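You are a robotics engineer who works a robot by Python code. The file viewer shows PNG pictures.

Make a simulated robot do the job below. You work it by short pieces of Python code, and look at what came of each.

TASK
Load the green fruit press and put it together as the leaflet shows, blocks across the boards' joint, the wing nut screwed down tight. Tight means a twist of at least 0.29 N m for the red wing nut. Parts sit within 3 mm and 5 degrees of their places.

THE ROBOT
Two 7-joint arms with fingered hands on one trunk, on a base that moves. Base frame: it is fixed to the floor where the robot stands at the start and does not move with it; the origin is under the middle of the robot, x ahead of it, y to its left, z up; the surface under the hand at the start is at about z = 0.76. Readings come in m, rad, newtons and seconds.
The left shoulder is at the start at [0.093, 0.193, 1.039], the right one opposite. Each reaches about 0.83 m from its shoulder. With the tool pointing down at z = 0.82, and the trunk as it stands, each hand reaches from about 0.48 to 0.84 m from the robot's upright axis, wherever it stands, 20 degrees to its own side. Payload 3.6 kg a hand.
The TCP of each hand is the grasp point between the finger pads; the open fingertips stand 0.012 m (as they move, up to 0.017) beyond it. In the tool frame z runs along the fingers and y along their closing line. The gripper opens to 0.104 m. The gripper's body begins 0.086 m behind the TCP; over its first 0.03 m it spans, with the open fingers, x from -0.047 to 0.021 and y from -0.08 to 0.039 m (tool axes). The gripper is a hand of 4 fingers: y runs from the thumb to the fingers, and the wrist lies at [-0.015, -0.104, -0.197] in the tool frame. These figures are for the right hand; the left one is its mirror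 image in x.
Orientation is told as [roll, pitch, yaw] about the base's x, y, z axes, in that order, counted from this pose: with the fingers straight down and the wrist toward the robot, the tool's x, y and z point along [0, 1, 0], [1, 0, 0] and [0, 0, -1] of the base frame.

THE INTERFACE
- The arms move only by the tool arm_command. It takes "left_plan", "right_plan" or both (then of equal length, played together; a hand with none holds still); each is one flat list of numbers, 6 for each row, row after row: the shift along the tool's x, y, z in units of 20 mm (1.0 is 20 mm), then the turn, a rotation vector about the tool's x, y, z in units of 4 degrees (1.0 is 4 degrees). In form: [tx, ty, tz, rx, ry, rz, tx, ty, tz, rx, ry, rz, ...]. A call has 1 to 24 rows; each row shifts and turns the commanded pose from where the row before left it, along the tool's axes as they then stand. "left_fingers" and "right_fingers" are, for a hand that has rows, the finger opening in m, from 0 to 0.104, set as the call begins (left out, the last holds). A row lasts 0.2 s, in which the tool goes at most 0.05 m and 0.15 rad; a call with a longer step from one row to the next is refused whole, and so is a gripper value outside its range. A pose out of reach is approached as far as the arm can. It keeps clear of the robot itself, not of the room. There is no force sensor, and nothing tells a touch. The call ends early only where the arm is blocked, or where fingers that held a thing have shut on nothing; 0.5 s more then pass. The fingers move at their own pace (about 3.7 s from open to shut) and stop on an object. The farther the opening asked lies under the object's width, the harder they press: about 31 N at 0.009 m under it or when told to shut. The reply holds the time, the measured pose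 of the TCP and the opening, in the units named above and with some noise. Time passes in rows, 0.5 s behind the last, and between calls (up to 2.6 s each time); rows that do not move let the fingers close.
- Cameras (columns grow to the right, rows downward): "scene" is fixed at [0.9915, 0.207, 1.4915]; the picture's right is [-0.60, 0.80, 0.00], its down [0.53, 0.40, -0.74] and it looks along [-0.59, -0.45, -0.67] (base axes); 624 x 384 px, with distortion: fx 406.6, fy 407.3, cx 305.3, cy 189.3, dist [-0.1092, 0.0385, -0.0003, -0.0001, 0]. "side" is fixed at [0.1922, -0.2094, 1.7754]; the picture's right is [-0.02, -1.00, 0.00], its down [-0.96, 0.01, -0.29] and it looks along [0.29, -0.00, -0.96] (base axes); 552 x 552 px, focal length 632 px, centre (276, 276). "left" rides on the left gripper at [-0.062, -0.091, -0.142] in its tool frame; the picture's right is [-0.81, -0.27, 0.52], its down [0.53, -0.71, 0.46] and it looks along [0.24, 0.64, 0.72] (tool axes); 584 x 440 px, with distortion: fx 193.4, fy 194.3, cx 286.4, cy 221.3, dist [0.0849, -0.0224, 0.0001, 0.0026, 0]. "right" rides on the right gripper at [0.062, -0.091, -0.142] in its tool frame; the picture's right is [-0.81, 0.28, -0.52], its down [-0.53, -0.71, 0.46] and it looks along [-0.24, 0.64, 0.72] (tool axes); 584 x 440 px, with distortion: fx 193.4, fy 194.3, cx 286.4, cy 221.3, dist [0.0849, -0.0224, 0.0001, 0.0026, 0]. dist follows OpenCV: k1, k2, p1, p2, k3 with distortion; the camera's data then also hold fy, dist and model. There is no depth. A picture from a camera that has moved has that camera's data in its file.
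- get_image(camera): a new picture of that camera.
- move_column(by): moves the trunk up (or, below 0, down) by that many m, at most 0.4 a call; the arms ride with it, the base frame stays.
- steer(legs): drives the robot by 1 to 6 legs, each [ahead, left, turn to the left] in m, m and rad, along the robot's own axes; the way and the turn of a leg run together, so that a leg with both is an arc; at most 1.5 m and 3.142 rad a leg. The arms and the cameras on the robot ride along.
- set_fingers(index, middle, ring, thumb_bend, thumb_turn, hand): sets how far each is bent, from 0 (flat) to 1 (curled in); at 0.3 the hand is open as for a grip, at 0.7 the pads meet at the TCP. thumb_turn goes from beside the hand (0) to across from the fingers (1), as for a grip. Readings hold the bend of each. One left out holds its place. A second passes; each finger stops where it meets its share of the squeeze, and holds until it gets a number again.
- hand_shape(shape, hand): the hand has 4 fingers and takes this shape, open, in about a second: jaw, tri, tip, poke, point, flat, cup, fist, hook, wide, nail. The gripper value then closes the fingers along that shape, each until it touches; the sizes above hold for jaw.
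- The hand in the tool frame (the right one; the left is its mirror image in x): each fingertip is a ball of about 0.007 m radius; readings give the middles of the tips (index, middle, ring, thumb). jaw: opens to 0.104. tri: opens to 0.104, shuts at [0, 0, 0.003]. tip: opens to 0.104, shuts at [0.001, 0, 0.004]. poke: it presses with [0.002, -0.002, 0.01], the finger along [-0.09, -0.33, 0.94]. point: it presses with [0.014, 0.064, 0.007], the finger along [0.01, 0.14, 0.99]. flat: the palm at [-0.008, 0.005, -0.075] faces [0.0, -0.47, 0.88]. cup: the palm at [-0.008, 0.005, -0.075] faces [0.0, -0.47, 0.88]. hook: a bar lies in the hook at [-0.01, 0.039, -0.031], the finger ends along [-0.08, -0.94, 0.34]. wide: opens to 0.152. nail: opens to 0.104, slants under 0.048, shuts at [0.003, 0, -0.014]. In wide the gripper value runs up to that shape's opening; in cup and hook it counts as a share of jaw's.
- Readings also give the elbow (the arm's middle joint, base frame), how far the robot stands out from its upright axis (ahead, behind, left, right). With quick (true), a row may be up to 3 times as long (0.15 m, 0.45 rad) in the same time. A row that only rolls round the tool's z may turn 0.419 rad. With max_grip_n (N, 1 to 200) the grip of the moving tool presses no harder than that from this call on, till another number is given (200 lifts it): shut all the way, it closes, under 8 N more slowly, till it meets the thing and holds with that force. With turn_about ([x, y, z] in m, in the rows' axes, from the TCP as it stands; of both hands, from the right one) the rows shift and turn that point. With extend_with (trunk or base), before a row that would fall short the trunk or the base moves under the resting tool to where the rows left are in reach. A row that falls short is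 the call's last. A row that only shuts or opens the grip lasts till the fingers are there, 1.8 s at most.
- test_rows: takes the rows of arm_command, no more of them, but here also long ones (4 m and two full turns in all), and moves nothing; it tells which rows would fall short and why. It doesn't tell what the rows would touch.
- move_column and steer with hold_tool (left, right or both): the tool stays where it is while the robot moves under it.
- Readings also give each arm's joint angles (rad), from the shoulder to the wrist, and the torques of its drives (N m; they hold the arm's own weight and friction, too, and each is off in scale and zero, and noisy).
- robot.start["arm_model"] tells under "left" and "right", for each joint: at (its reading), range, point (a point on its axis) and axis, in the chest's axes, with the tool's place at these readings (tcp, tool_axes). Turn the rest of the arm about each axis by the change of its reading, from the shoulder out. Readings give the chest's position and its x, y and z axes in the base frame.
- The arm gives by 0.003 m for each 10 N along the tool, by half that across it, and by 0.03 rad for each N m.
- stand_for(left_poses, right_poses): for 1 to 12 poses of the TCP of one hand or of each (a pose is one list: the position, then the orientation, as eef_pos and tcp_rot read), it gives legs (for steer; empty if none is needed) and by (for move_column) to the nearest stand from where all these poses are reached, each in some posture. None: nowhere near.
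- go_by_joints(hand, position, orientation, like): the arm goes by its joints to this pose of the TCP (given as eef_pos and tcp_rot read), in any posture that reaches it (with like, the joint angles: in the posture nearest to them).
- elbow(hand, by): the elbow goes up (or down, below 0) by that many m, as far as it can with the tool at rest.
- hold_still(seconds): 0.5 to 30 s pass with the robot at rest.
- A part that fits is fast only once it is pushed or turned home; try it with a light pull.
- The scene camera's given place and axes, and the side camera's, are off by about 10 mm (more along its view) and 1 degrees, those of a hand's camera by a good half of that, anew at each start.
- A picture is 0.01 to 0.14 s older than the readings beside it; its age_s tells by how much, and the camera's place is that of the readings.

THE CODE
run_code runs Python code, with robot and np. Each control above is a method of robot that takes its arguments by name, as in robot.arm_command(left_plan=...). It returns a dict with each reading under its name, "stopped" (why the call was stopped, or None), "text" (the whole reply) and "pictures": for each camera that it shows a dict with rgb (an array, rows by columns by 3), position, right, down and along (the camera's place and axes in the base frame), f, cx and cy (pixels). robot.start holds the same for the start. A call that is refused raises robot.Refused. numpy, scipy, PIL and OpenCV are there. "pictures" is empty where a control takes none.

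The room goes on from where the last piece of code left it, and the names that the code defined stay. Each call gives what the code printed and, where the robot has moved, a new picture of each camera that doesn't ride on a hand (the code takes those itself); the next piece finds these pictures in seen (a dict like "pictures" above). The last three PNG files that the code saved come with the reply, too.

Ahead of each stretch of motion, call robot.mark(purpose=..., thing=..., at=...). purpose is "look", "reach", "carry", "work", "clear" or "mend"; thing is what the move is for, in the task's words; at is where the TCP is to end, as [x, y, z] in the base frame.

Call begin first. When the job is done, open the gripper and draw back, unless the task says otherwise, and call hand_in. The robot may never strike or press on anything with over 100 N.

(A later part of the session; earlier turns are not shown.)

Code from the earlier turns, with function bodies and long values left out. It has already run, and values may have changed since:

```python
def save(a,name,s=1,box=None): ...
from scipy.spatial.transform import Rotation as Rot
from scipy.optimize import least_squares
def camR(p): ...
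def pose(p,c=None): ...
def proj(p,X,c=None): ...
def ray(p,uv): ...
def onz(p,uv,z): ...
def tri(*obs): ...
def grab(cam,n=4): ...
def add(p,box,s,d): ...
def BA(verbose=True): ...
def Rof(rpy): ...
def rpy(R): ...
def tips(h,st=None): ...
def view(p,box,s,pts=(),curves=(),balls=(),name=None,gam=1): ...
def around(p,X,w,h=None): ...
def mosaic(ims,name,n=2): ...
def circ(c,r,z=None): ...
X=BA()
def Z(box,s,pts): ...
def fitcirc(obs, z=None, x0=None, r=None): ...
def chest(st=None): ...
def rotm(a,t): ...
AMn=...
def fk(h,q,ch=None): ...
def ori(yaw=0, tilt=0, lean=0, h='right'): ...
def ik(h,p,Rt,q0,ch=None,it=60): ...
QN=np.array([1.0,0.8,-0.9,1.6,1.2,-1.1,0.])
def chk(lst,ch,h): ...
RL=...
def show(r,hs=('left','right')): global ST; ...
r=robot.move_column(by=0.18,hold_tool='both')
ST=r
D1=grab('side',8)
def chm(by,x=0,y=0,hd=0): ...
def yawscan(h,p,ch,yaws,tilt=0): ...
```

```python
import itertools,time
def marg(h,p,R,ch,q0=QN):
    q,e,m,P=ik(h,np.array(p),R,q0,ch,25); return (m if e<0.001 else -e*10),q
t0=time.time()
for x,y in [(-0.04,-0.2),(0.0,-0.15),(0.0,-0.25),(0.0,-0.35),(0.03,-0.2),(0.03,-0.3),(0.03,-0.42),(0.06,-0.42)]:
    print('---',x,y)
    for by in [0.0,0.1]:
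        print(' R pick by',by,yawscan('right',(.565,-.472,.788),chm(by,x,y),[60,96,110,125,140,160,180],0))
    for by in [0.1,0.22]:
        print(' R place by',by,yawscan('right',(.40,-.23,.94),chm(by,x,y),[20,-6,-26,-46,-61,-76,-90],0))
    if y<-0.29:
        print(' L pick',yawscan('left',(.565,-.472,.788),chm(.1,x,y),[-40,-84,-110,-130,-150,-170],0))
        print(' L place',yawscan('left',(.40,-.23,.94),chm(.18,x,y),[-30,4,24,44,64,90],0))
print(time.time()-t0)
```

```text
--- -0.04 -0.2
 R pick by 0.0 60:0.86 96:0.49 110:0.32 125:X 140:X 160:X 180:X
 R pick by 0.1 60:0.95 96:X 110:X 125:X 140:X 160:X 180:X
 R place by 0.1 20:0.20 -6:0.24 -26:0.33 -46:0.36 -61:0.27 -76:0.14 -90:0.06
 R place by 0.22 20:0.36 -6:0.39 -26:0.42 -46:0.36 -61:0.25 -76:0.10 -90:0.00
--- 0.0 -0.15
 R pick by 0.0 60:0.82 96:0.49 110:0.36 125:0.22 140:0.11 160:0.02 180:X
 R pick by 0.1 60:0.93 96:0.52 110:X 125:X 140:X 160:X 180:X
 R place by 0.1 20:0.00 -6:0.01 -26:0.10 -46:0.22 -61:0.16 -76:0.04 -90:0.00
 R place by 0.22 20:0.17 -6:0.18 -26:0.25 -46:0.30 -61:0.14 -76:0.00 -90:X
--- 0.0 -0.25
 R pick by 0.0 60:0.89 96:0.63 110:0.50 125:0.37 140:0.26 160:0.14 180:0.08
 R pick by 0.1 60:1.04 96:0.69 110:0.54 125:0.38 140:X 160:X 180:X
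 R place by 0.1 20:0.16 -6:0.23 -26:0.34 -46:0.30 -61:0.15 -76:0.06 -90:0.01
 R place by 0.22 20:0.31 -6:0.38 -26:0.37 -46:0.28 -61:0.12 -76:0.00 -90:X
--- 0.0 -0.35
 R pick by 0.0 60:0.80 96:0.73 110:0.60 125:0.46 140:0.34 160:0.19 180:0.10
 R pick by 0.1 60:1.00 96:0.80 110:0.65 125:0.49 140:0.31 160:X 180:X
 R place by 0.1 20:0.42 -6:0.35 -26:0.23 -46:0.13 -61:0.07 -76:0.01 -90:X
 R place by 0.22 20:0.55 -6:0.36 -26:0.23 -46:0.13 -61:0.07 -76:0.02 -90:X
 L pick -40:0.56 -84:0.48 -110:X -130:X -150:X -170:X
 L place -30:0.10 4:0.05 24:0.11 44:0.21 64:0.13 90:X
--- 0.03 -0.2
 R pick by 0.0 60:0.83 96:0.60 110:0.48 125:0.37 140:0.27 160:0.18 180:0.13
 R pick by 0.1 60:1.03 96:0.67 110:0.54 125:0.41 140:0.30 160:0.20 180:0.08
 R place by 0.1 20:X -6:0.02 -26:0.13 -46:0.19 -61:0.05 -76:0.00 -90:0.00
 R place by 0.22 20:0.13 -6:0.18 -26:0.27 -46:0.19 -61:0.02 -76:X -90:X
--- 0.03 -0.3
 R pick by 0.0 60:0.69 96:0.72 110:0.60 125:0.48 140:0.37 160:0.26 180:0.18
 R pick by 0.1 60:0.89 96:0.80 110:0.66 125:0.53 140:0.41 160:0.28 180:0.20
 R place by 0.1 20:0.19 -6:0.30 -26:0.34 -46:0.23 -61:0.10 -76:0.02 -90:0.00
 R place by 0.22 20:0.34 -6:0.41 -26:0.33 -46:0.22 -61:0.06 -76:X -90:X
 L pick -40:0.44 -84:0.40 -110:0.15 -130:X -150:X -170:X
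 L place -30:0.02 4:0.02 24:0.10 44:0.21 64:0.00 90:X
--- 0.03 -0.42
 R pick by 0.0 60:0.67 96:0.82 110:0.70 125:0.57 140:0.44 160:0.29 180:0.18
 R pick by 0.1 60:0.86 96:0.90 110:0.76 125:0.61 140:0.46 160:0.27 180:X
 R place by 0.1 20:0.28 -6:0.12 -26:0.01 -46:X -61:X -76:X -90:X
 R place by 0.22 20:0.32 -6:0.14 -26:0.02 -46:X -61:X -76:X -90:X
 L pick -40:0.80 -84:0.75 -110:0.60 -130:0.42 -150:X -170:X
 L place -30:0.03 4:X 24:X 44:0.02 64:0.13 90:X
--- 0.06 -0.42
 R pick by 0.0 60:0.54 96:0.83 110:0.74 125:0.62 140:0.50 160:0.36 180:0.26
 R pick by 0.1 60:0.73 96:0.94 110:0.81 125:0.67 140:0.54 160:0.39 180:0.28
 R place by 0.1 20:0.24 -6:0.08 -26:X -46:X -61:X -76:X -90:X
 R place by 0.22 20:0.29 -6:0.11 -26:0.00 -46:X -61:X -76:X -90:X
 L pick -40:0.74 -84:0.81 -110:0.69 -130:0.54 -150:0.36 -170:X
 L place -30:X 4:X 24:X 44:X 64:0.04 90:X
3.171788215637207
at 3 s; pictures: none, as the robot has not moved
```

```python
from scipy.spatial.transform import Slerp
from scipy.ndimage import gaussian_filter1d
CMD={}
def sync(h): CMD[h]=(np.array(ST[h+'_eef_pos']),Rof(ST[h+'_tcp_rot']))
def make(paths,v=0.035,w=0.13,blend=0.012,n=None,start=None):
    # paths: {hand:[(p,R),...]} same number of waypoints; returns {hand:[poses]}
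    hs=list(paths); W={}
    for h in hs:
        L=[(start or CMD)[h]]
        for p,R in paths[h]: L.append((L[-1][0] if p is None else np.array(p,float),L[-1][1] if R is None else R))
        W[h]=L
    K=len(W[hs[0]])-1; vs=np.broadcast_to(v,(K,))
    d=np.array([max(1e-3,*[max(np.linalg.norm(W[h][k+1][0]-W[h][k][0])/vs[k],Rot.from_matrix(W[h][k].__getitem__(1).T@W[h][k+1][1]).magnitude()/w) for h in hs]) for k in range(K)])
    T=np.r_[0,np.cumsum(d)]; sg=0.6 if T[-1]>1.5 else 0.25; pad=2*sg
    N=n or max(1,int(np.ceil(T[-1]+2*pad-0.8)))
    out={}
    ts=np.linspace(-pad,T[-1]+pad,N+1)[1:]
    off=np.linspace(-pad,pad,21); wt=np.exp(-0.5*(off/sg)**2); wt/=wt.sum()
    for h in hs:
        Pp=np.array([a for a,b in W[h]]); sl=Slerp(T,Rot.from_matrix([b for a,b in W[h]])); o=[]
        for t in ts:
            tt=np.clip(t+off,0,T[-1]); p=np.array([wt@np.interp(tt,T,Pp[:,i]) for i in range(3)]); o.append((p,sl(tt).mean(wt).as_matrix()))
        o[-1]=W[h][-1]; out[h]=o
    return out
def rows(h,poses,start=None):
    p,R=start or CMD[h]; o=[]
    for p2,R2 in poses:
        o+=list(R.T@(p2-p)/0.02)+list(np.degrees(Rot.from_matrix(R.T@R2).as_rotvec())/4); p,R=p2,R2
    return [float(x) for x in o]
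def test(paths,**k):
    ps=make(paths,**k)
    if len(next(iter(ps.values())))>24: ps=make(paths,n=24)
    print(robot.test_rows(**{h+'_plan':rows(h,ps[h]) for h in ps})['text'])
LOG=[]
def play(ps,fing=None,quiet=False,**kw):
    global ST
    N=len(next(iter(ps.values()))); nch=int(np.ceil(N/24)); cuts=np.linspace(0,N,nch+1).astype(int)
    for a,b in zip(cuts[:-1],cuts[1:]):
        args={h+'_plan':rows(h,ps[h][a:b]) for h in ps}
        if fing and a==0: args.update({h+'_fingers':f for h,f in fing.items()})
        r=robot.arm_command(**args,**kw); ST=r
        for h in ps: CMD[h]=ps[h][b-1]
        LOG.append((dict(CMD),{k:v for k,v in r.items() if k!='pictures'}))
        if r['stopped']:
            print('STOPPED',r['stopped']); print(r['text'][:600])
            for h in ps: sync(h)
            break
    if not quiet:
        for h in ps: rep(h)
    return r
def dev(h): return (np.array(ST[h+'_eef_pos'])-CMD[h][0])*1000, np.degrees(Rot.from_matrix(Rof(ST[h+'_tcp_rot'])@CMD[h][1].T).as_rotvec())
def rep(h):
    r=ST; a,b=dev(h)
    print(f"t {r['t']} {h} {r[h+'_eef_pos']} dev mm {a.round(1)} deg {b.round(2)} w {r[h+'_width']} {r[h+'_shape']} chest {r['chest position']}\n   q {r[h+'_joint angles']} tau {r[h+'_joint torques']}\n   tips {r[h+'_fingertips']} bend {r[h+'_bend']}")
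def go(h,wps,f=None,v=0.035,w=0.13,n=None,**kw):
    return play(make({h:wps},v=v,w=w,n=n),None if f is None else {h:f},**kw)
def grip(h,f,n=1,**kw): return play({h:[CMD[h]]*n},{h:f},**kw)
sync('left');sync('right')
Rp=ori(-10,40,0,'left')
test({'left':[((.388,.05,.92),Rp),((.388,.05,.84),Rp),((.388,.03,1.0),Rp),((.41,-.08,1.12),Rp),((.436,-.23,1.12),ori(-25,40,0,'left')),((.436,-.23,.89),None)]})
robot.mark(purpose='reach',thing='pulp',at=[0.388,0.045,0.835])
r=robot.hand_shape(shape='wide',hand='left'); ST=r; rep('left')
go('left',[((.388,.048,.885),Rp)])
```

```text
every row is in reach
left fingertips at the last pose, as now bent (base frame): [[0.487, -0.26, 0.893], [0.493, -0.249, 0.881], [0.501, -0.236, 0.873], [0.383, -0.206, 0.89]]
t 4.2 left [0.4817, -0.056, 1.0627] dev mm [1.2 0.1 1.2] deg [ 0.   -0.11  0.  ] w 0.1486 wide chest [0.0411, 0.0009, 1.2235]
   q [1.977, 0.26, -1.421, 1.897, 0.958, -1.726, 1.539] tau [14.55, 0.08, 5.69, 0.32, -0.77, -0.11, -0.09]
   tips [[-0.0061, 0.0825, -0.0148], [0.0111, 0.0804, -0.0109], [0.0276, 0.0805, -0.0128], [0.0001, -0.0832, -0.0132]] bend [0.15, 0.18, 0.16, 0.0, 1.0]
t 6.4 left [0.3894, 0.0491, 0.8855] dev mm [1.4 1.1 0.5] deg [ 0.36 -0.    0.09] w 0.1519 wide chest [0.0394, 0.0005, 1.2255]
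   q [1.248, 1.079, -1.47, 2.238, 0.433, -0.541, 1.609] tau [9.37, 4.46, 4.55, 3.62, -0.29, 0.48, -0.17]
   tips [[-0.0061, 0.0825, -0.0148], [0.011, 0.0832, -0.0142], [0.0282, 0.0831, -0.0168], [0.0, -0.0841, -0.0156]] bend [0.14, 0.16, 0.13, 0.0, 1.0]
at 6 s; pictures: scene, side
```

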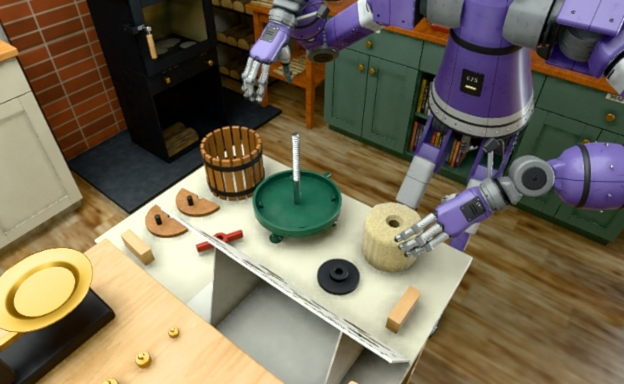

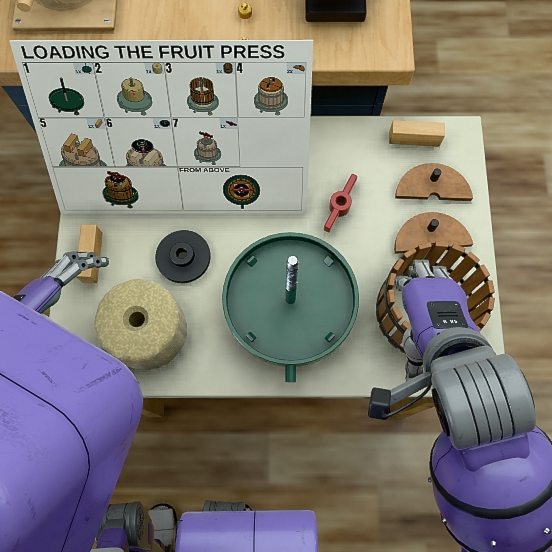

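```python
S=grab('scene');D=grab('side');L=grab('left')
save(L['rgb'],'a.png',2)
view(S,(340,130,600,330),5,balls=tips('left'),name='b.png')
view(D,(0,200,240,420),5,balls=tips('left'),name='c.png');
print(ST['text'])
```

```text
t: 6.4
left_eef_pos: [0.3894, 0.0491, 0.8855]
left_tcp_rot: [-0.692, 0.001, -0.173]
left_width: 0.1519
left_shape: wide
left_bend: [0.14, 0.16, 0.13, 0.0, 1.0]
left_fingertips: [[-0.0061, 0.0825, -0.0148], [0.011, 0.0832, -0.0142], [0.0282, 0.0831, -0.0168], [0.0, -0.0841, -0.0156]]
left_joint angles: [1.248, 1.079, -1.47, 2.238, 0.433, -0.541, 1.609]
left_joint torques: [9.37, 4.46, 4.55, 3.62, -0.29, 0.48, -0.17]
left_elbow: [0.1885, 0.4523, 1.1056]
right_eef_pos: [0.3427, -0.3657, 1.0297]
right_tcp_rot: [0.0, -0.002, -0.001]
right_width: 0.1036
right_shape: jaw
right_bend: [0.3, 0.3, 0.3, 0.3, 0.97]
right_fingertips: [[0.0061, 0.0575, 0.0029], [-0.012, 0.0589, 0.0042], [-0.0281, 0.0595, 0.0002], [0.0003, -0.0594, 0.0025]]
right_joint angles: [0.206, 0.836, 0.749, 2.449, 1.094, -1.773, 0.29]
right_joint torques: [3.58, 9.9, 3.46, 1.06, -0.11, 0.69, 0.15]
right_elbow: [0.0385, -0.4354, 1.0222]
left joints allow a turn about the tool's z of: [6.283, -2.094]
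trunk travel left (down, up): [-0.447, 0.089]
robot x, y, heading: [0.0011, 0.0006, 0.001]
stands out: [0.49, 0.26, 0.517, 0.511]
chest position: [0.0394, 0.0005, 1.2255]
chest axes: [[0.9166, 0.0, -0.3998], [0.0, 1.0, 0.0001], [0.3998, -0.0001, 0.9166]]
at 6 s; pictures: a.png, b.png, c.png
```

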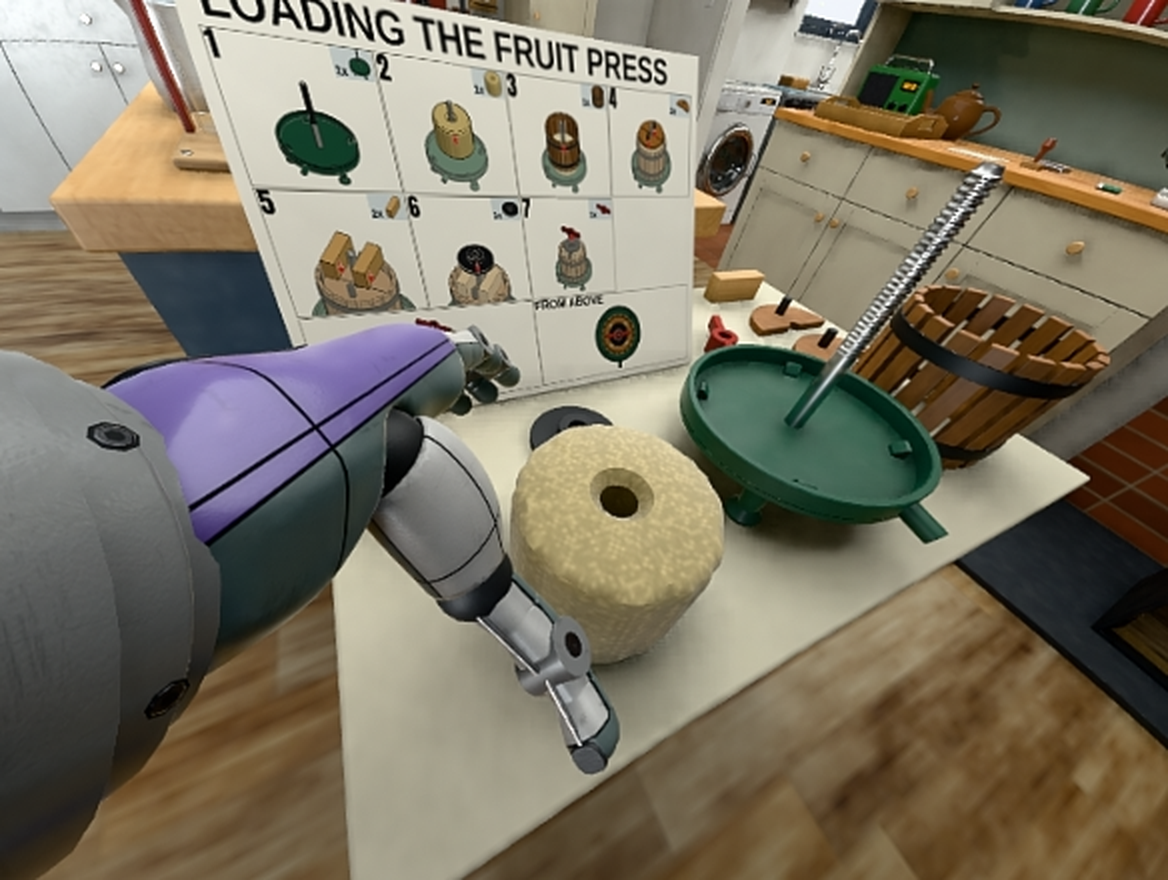

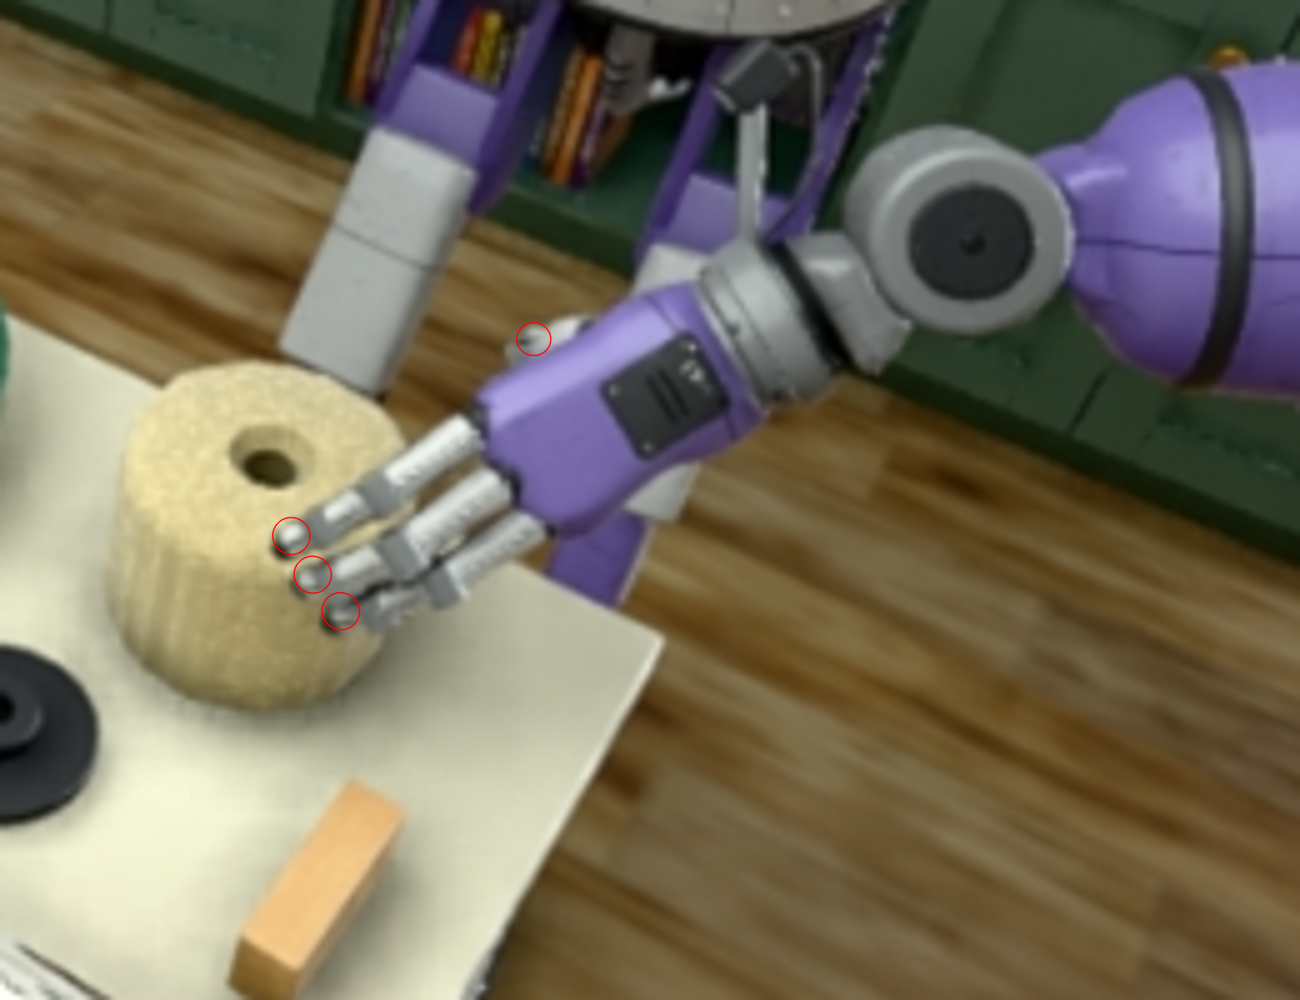

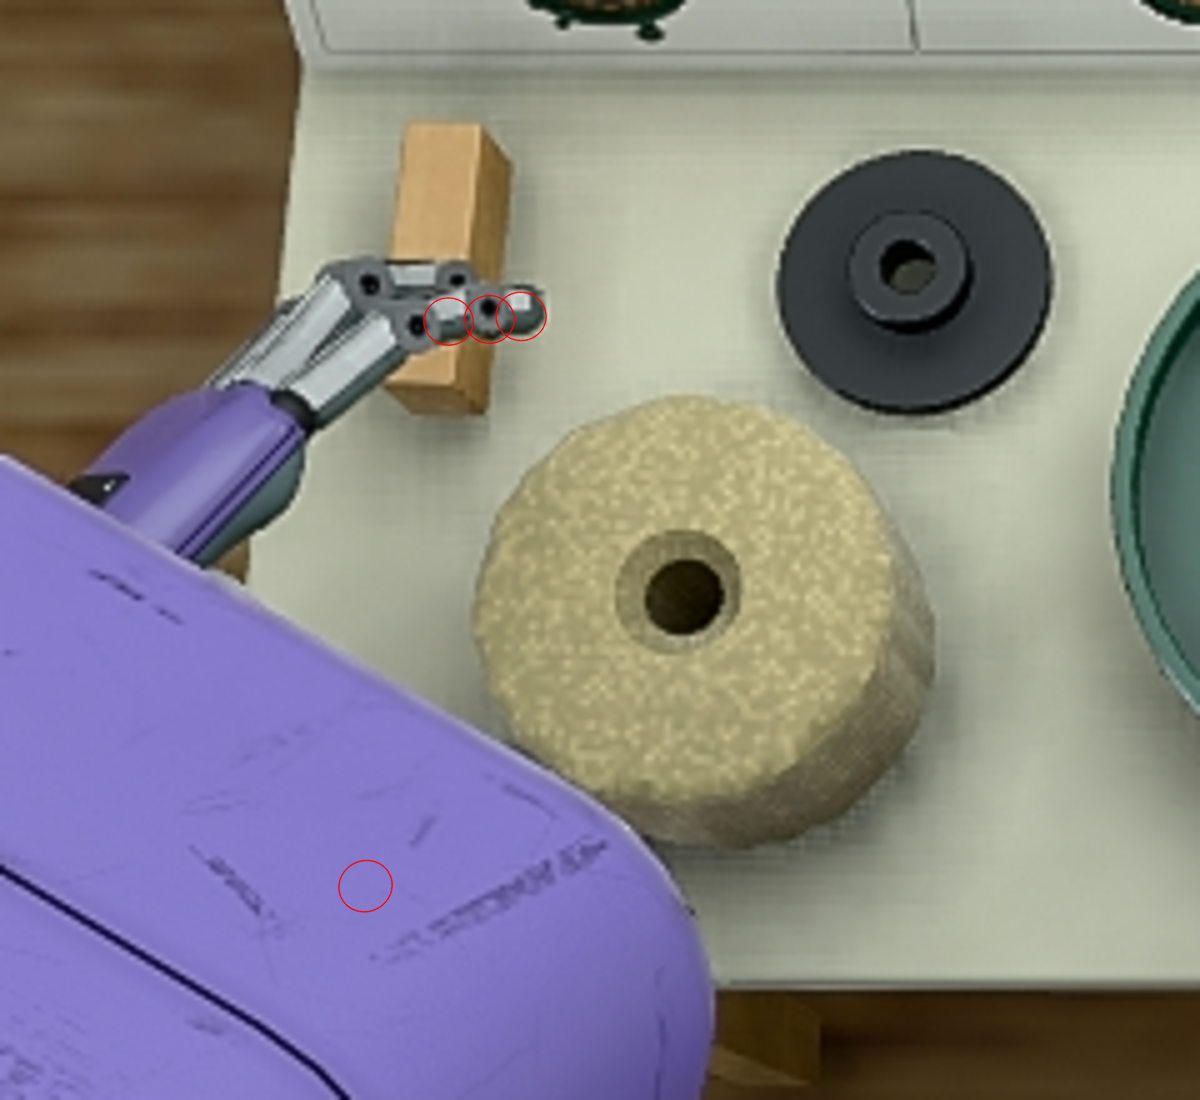

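```python
S1,D2,L1=S,D,L
pc=tri((D,(678/5,200+591/5)),(S,(340+272/5,130+455/5)),(L,(622/2,492/2))); print(pc,onz(D,(678/5,200+591/5),.858),onz(S,(340+272/5,130+455/5),.858),onz(L,(622/2,492/2),.858))
def onplane(p,uv,o,n):
    t,d=ray(p,uv); return t+d*((o-t)@n)/(d@n)
def meas(h): return np.array(ST[h+'_eef_pos']),Rof(ST[h+'_tcp_rot'])
p,R=meas('left')
for nm,uv,x in [('dip',(572,640),-0.009),('tip',(594,735),0),('mcp',(478,580),0),('cmc',(400,450),0)]:
    print(nm,R.T@(onplane(L,np.array(uv)/2,p+R[:,0]*x,R[:,0])-p))
view(L,(200,150,400,400),5,balls=tips('left'),curves=[circ(pc,.0186,.858),circ(pc,.0615,.853),circ(pc,.0615,.763)],name='a.png')
view(L,(330,70,560,240),6,pts=[X[k] for k in X],name='b.png');
view(D,(90,165,290,215),7,name='c.png');
```

```text
[ 0.3979 -0.0013  0.8609] [ 0.399  -0.0001  0.858 ] [0.3976 0.0005 0.858 ] [ 0.3991 -0.0043  0.858 ]
dip [-0.009  -0.0654 -0.0329]
tip [-0.     -0.0854 -0.0175]
mcp [-0.     -0.0486 -0.0594]
cmc [-0.     -0.0155 -0.0847]
at 6 s; pictures: a.png, b.png, c.png
```

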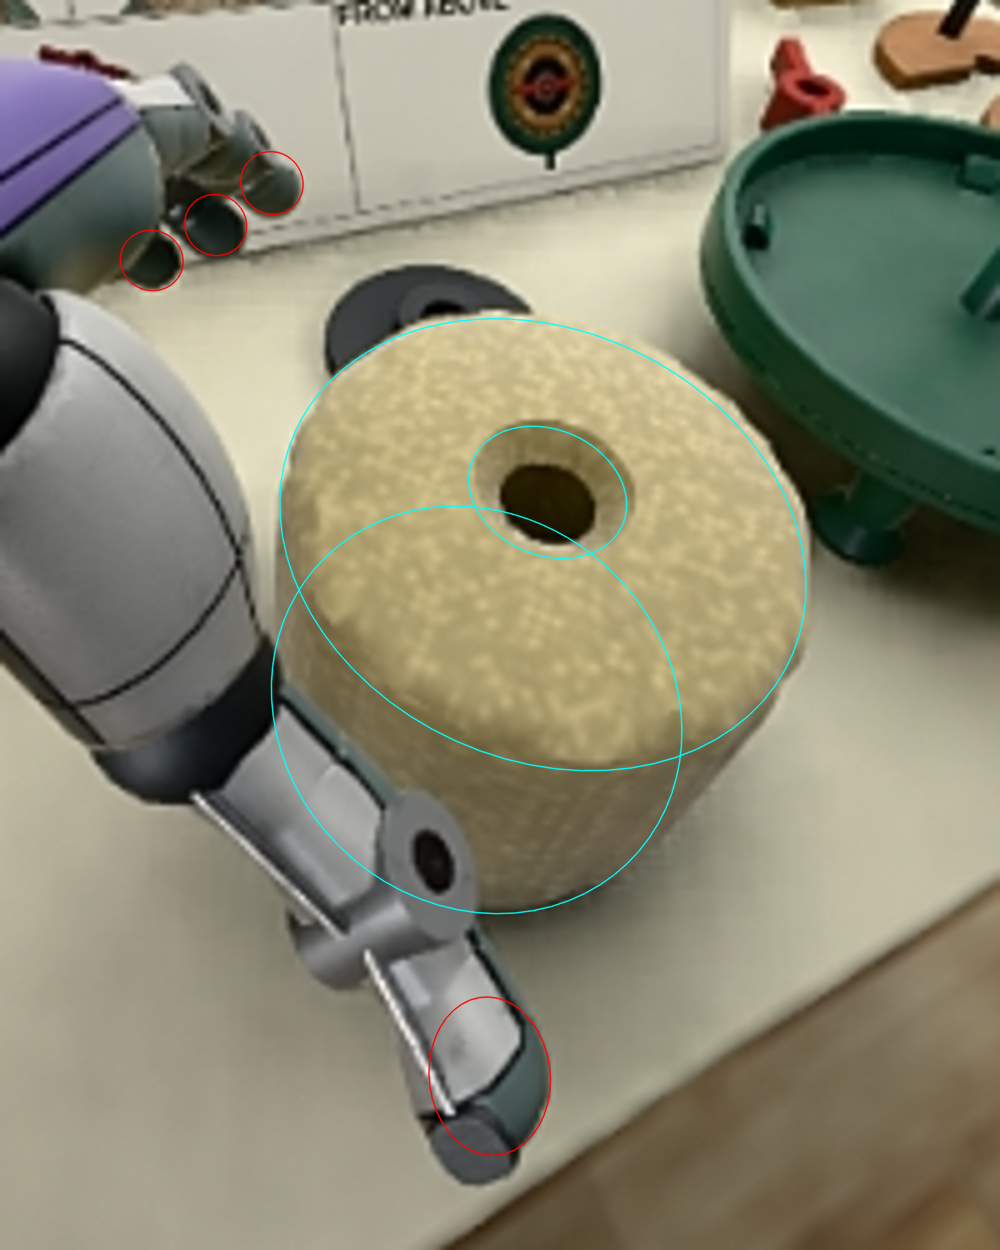

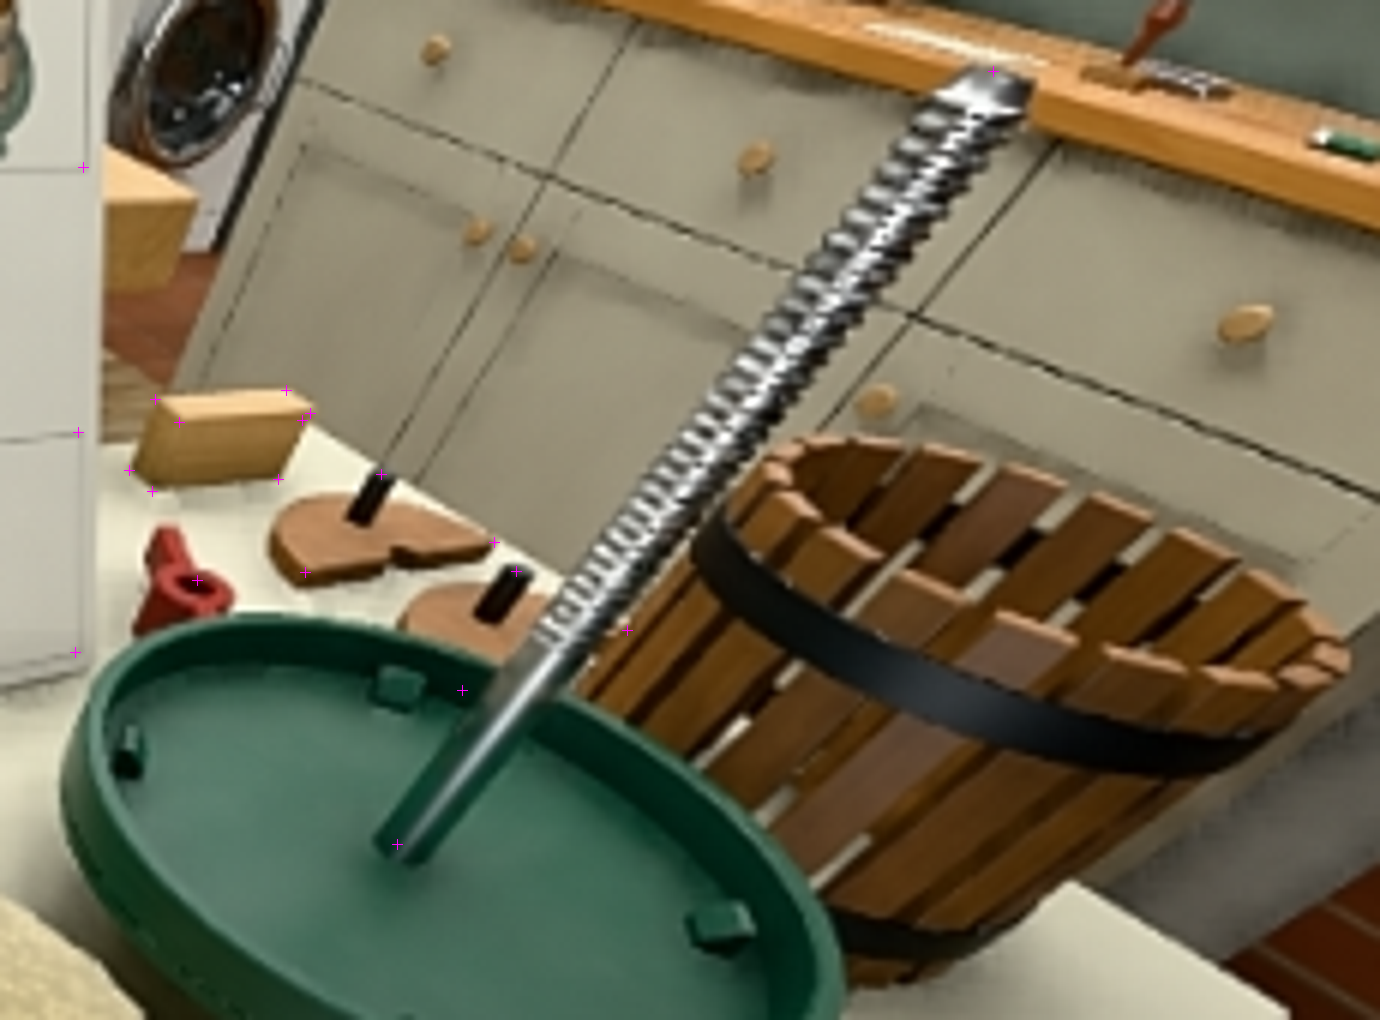

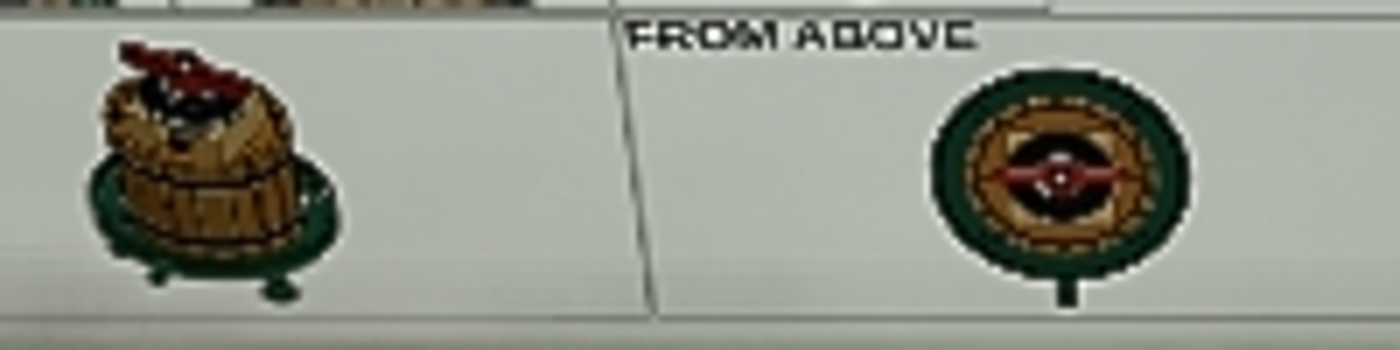

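```python
pc=np.array([0.3987,-0.0003,0.859])
Rp=ori(-10,41,0,'left'); ad=np.array([np.sin(np.radians(10)),np.cos(np.radians(10)),0])
# fold the standing offset between my tracked command and the readings into the tracker
CMD['left']=(CMD['left'][0]+np.array([.001,.0003,.0008]),CMD['left'][1])
pg=pc-0.011*ad-0.008*Rp[:,1]-[0,0,0.021]; print(pg)
robot.mark(purpose='reach',thing='pulp',at=pg.tolist())
go('left',[(pg,Rp)],v=0.02)
L=grab('left');D=grab('side')
i1=view(L,(200,150,420,400),3,balls=tips('left'),curves=[circ(pc,.0186,.859),circ(pc,.0615,.854),circ(pc,.0615,.763)])
i2=view(D,(40,220,240,420),4,balls=tips('left'),curves=[circ(pc,.0186,.859)])
mosaic([i1,i2],'a.png')
```

```text
[ 0.3889 -0.0097  0.838 ]
t 8.1 left [0.3882, -0.0095, 0.8392] dev mm [-0.7  0.2  1.2] deg [-0.18  0.09 -0.03] w 0.1519 wide chest [0.0393, 0.0006, 1.2254]
   q [1.124, 0.853, -1.454, 2.094, 0.241, -0.581, 1.702] tau [9.36, 3.66, 4.03, 4.39, -0.38, 0.59, -0.24]
   tips [[-0.0061, 0.0825, -0.0148], [0.011, 0.0832, -0.0142], [0.0282, 0.0831, -0.0168], [0.0, -0.0841, -0.0156]] bend [0.14, 0.16, 0.13, 0.0, 1.0]
at 8 s; pictures: scene, side, a.png
```

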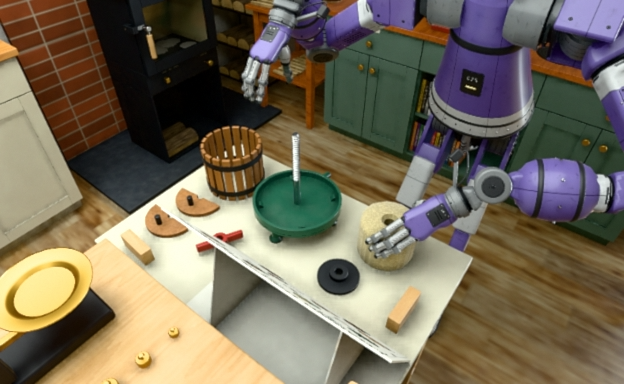

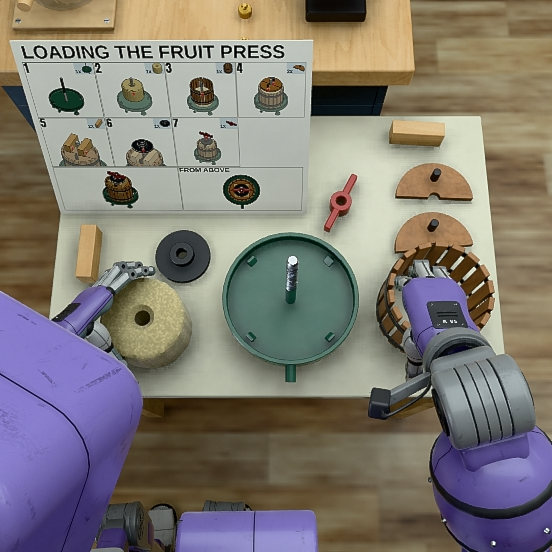

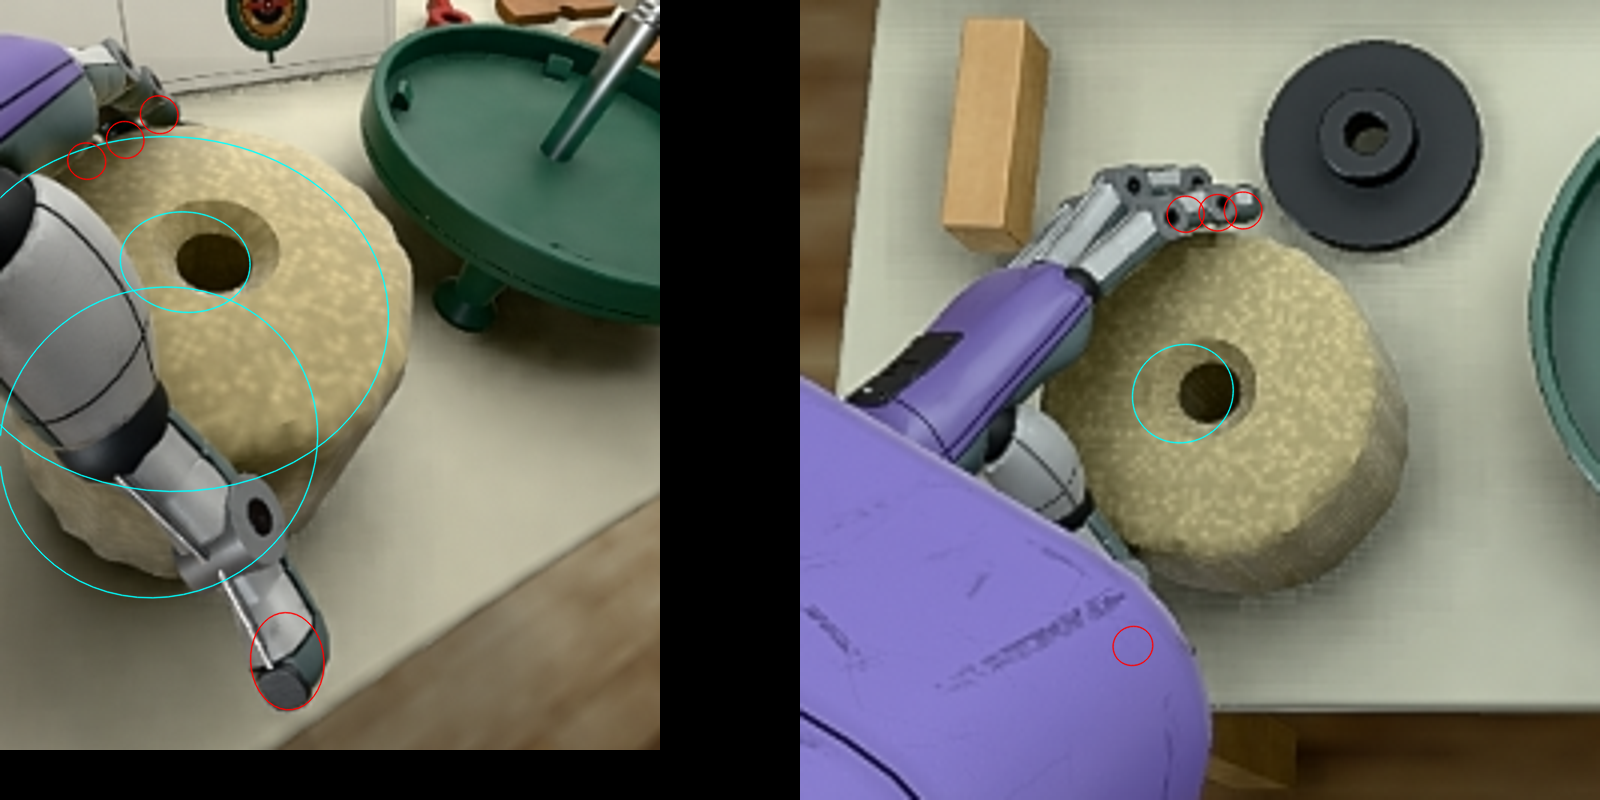

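```python
S=grab('scene')
print(onz(D,(40+(1205-800)/4,220+389/4),.859),onz(L,(200+216/3,150+247/3),.859))
pc=onz(D,(40+(1205-800)/4,220+389/4),.859)
cv=[circ(pc,.0186,.859),circ(pc,.0615,.854),circ(pc,.0615,.764)]
mosaic([view(L,(190,170,370,370),4,curves=cv),view(D,(90,260,210,380),6,curves=cv),view(S,(345,190,435,280),8,curves=cv)],'a.png')
```

```text
[ 0.4    -0.0086  0.859 ] [ 0.3996 -0.0102  0.859 ]
at 8 s; pictures: a.png
```

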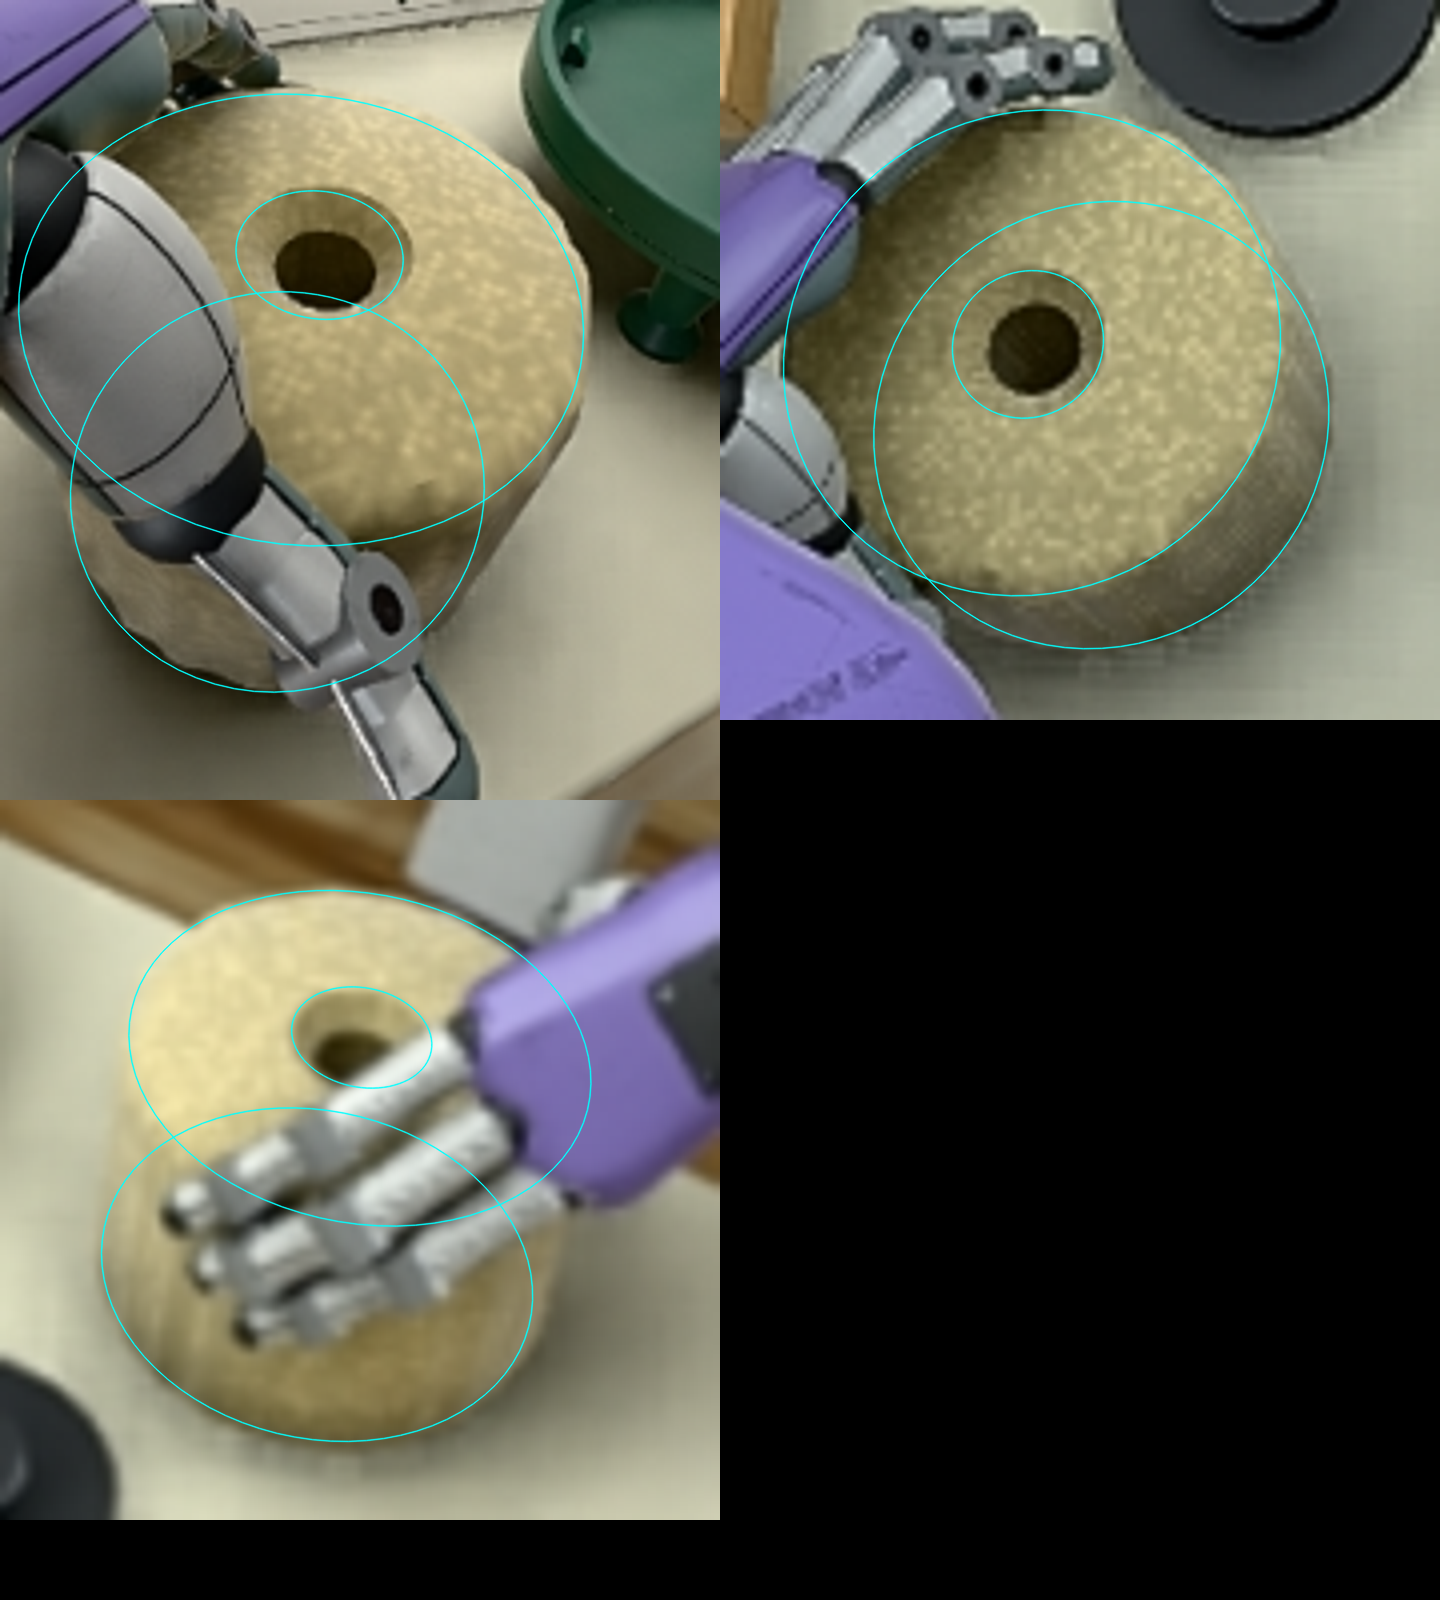

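```python
pc=np.array([0.400,-0.0092,0.859])
pg=pc-0.010*ad-0.008*Rp[:,1]-[0,0,0.021]
robot.mark(purpose='reach',thing='pulp',at=pg.tolist())
go('left',[(pg,Rp)],v=0.02)
grip('left',0.09)
L=grab('left');D=grab('side');S=grab('scene')
cv=[circ(pc,.0186,.859),circ(pc,.0615,.854),circ(pc,.0615,.764)]
mosaic([view(L,(190,170,370,370),4,curves=cv,balls=tips('left')),view(D,(90,260,210,380),6,curves=cv),view(S,(345,190,435,280),8,curves=cv)],'a.png')
```

```text
t 8.6 left [0.391, -0.0174, 0.8382] dev mm [0.6 0.3 0.2] deg [-0.12  0.14 -0.03] w 0.1519 wide chest [0.0395, 0.0005, 1.2254]
   q [1.124, 0.827, -1.45, 2.084, 0.241, -0.599, 1.7] tau [8.49, 2.88, 4.25, 4.18, -0.5, 0.47, -0.04]
   tips [[-0.0061, 0.0825, -0.0148], [0.011, 0.0832, -0.0142], [0.0282, 0.0831, -0.0168], [0.0, -0.0841, -0.0156]] bend [0.14, 0.16, 0.13, 0.0, 1.0]
t 9.9 left [0.3915, -0.0174, 0.8401] dev mm [1.1 0.3 2.1] deg [-0.1   0.25 -0.03] w 0.1326 wide chest [0.0394, 0.0006, 1.2254]
   q [1.134, 0.831, -1.452, 2.087, 0.251, -0.602, 1.698] tau [6.79, 2.45, 2.04, 3.88, -0.16, 0.29, -0.37]
   tips [[-0.006, 0.0717, -0.0063], [0.0115, 0.073, -0.0061], [0.0281, 0.0716, -0.0069], [-0.0026, -0.0656, -0.0026]] bend [0.23, 0.22, 0.22, 0.0, 1.0]
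at 10 s; pictures: scene, side, a.png
```

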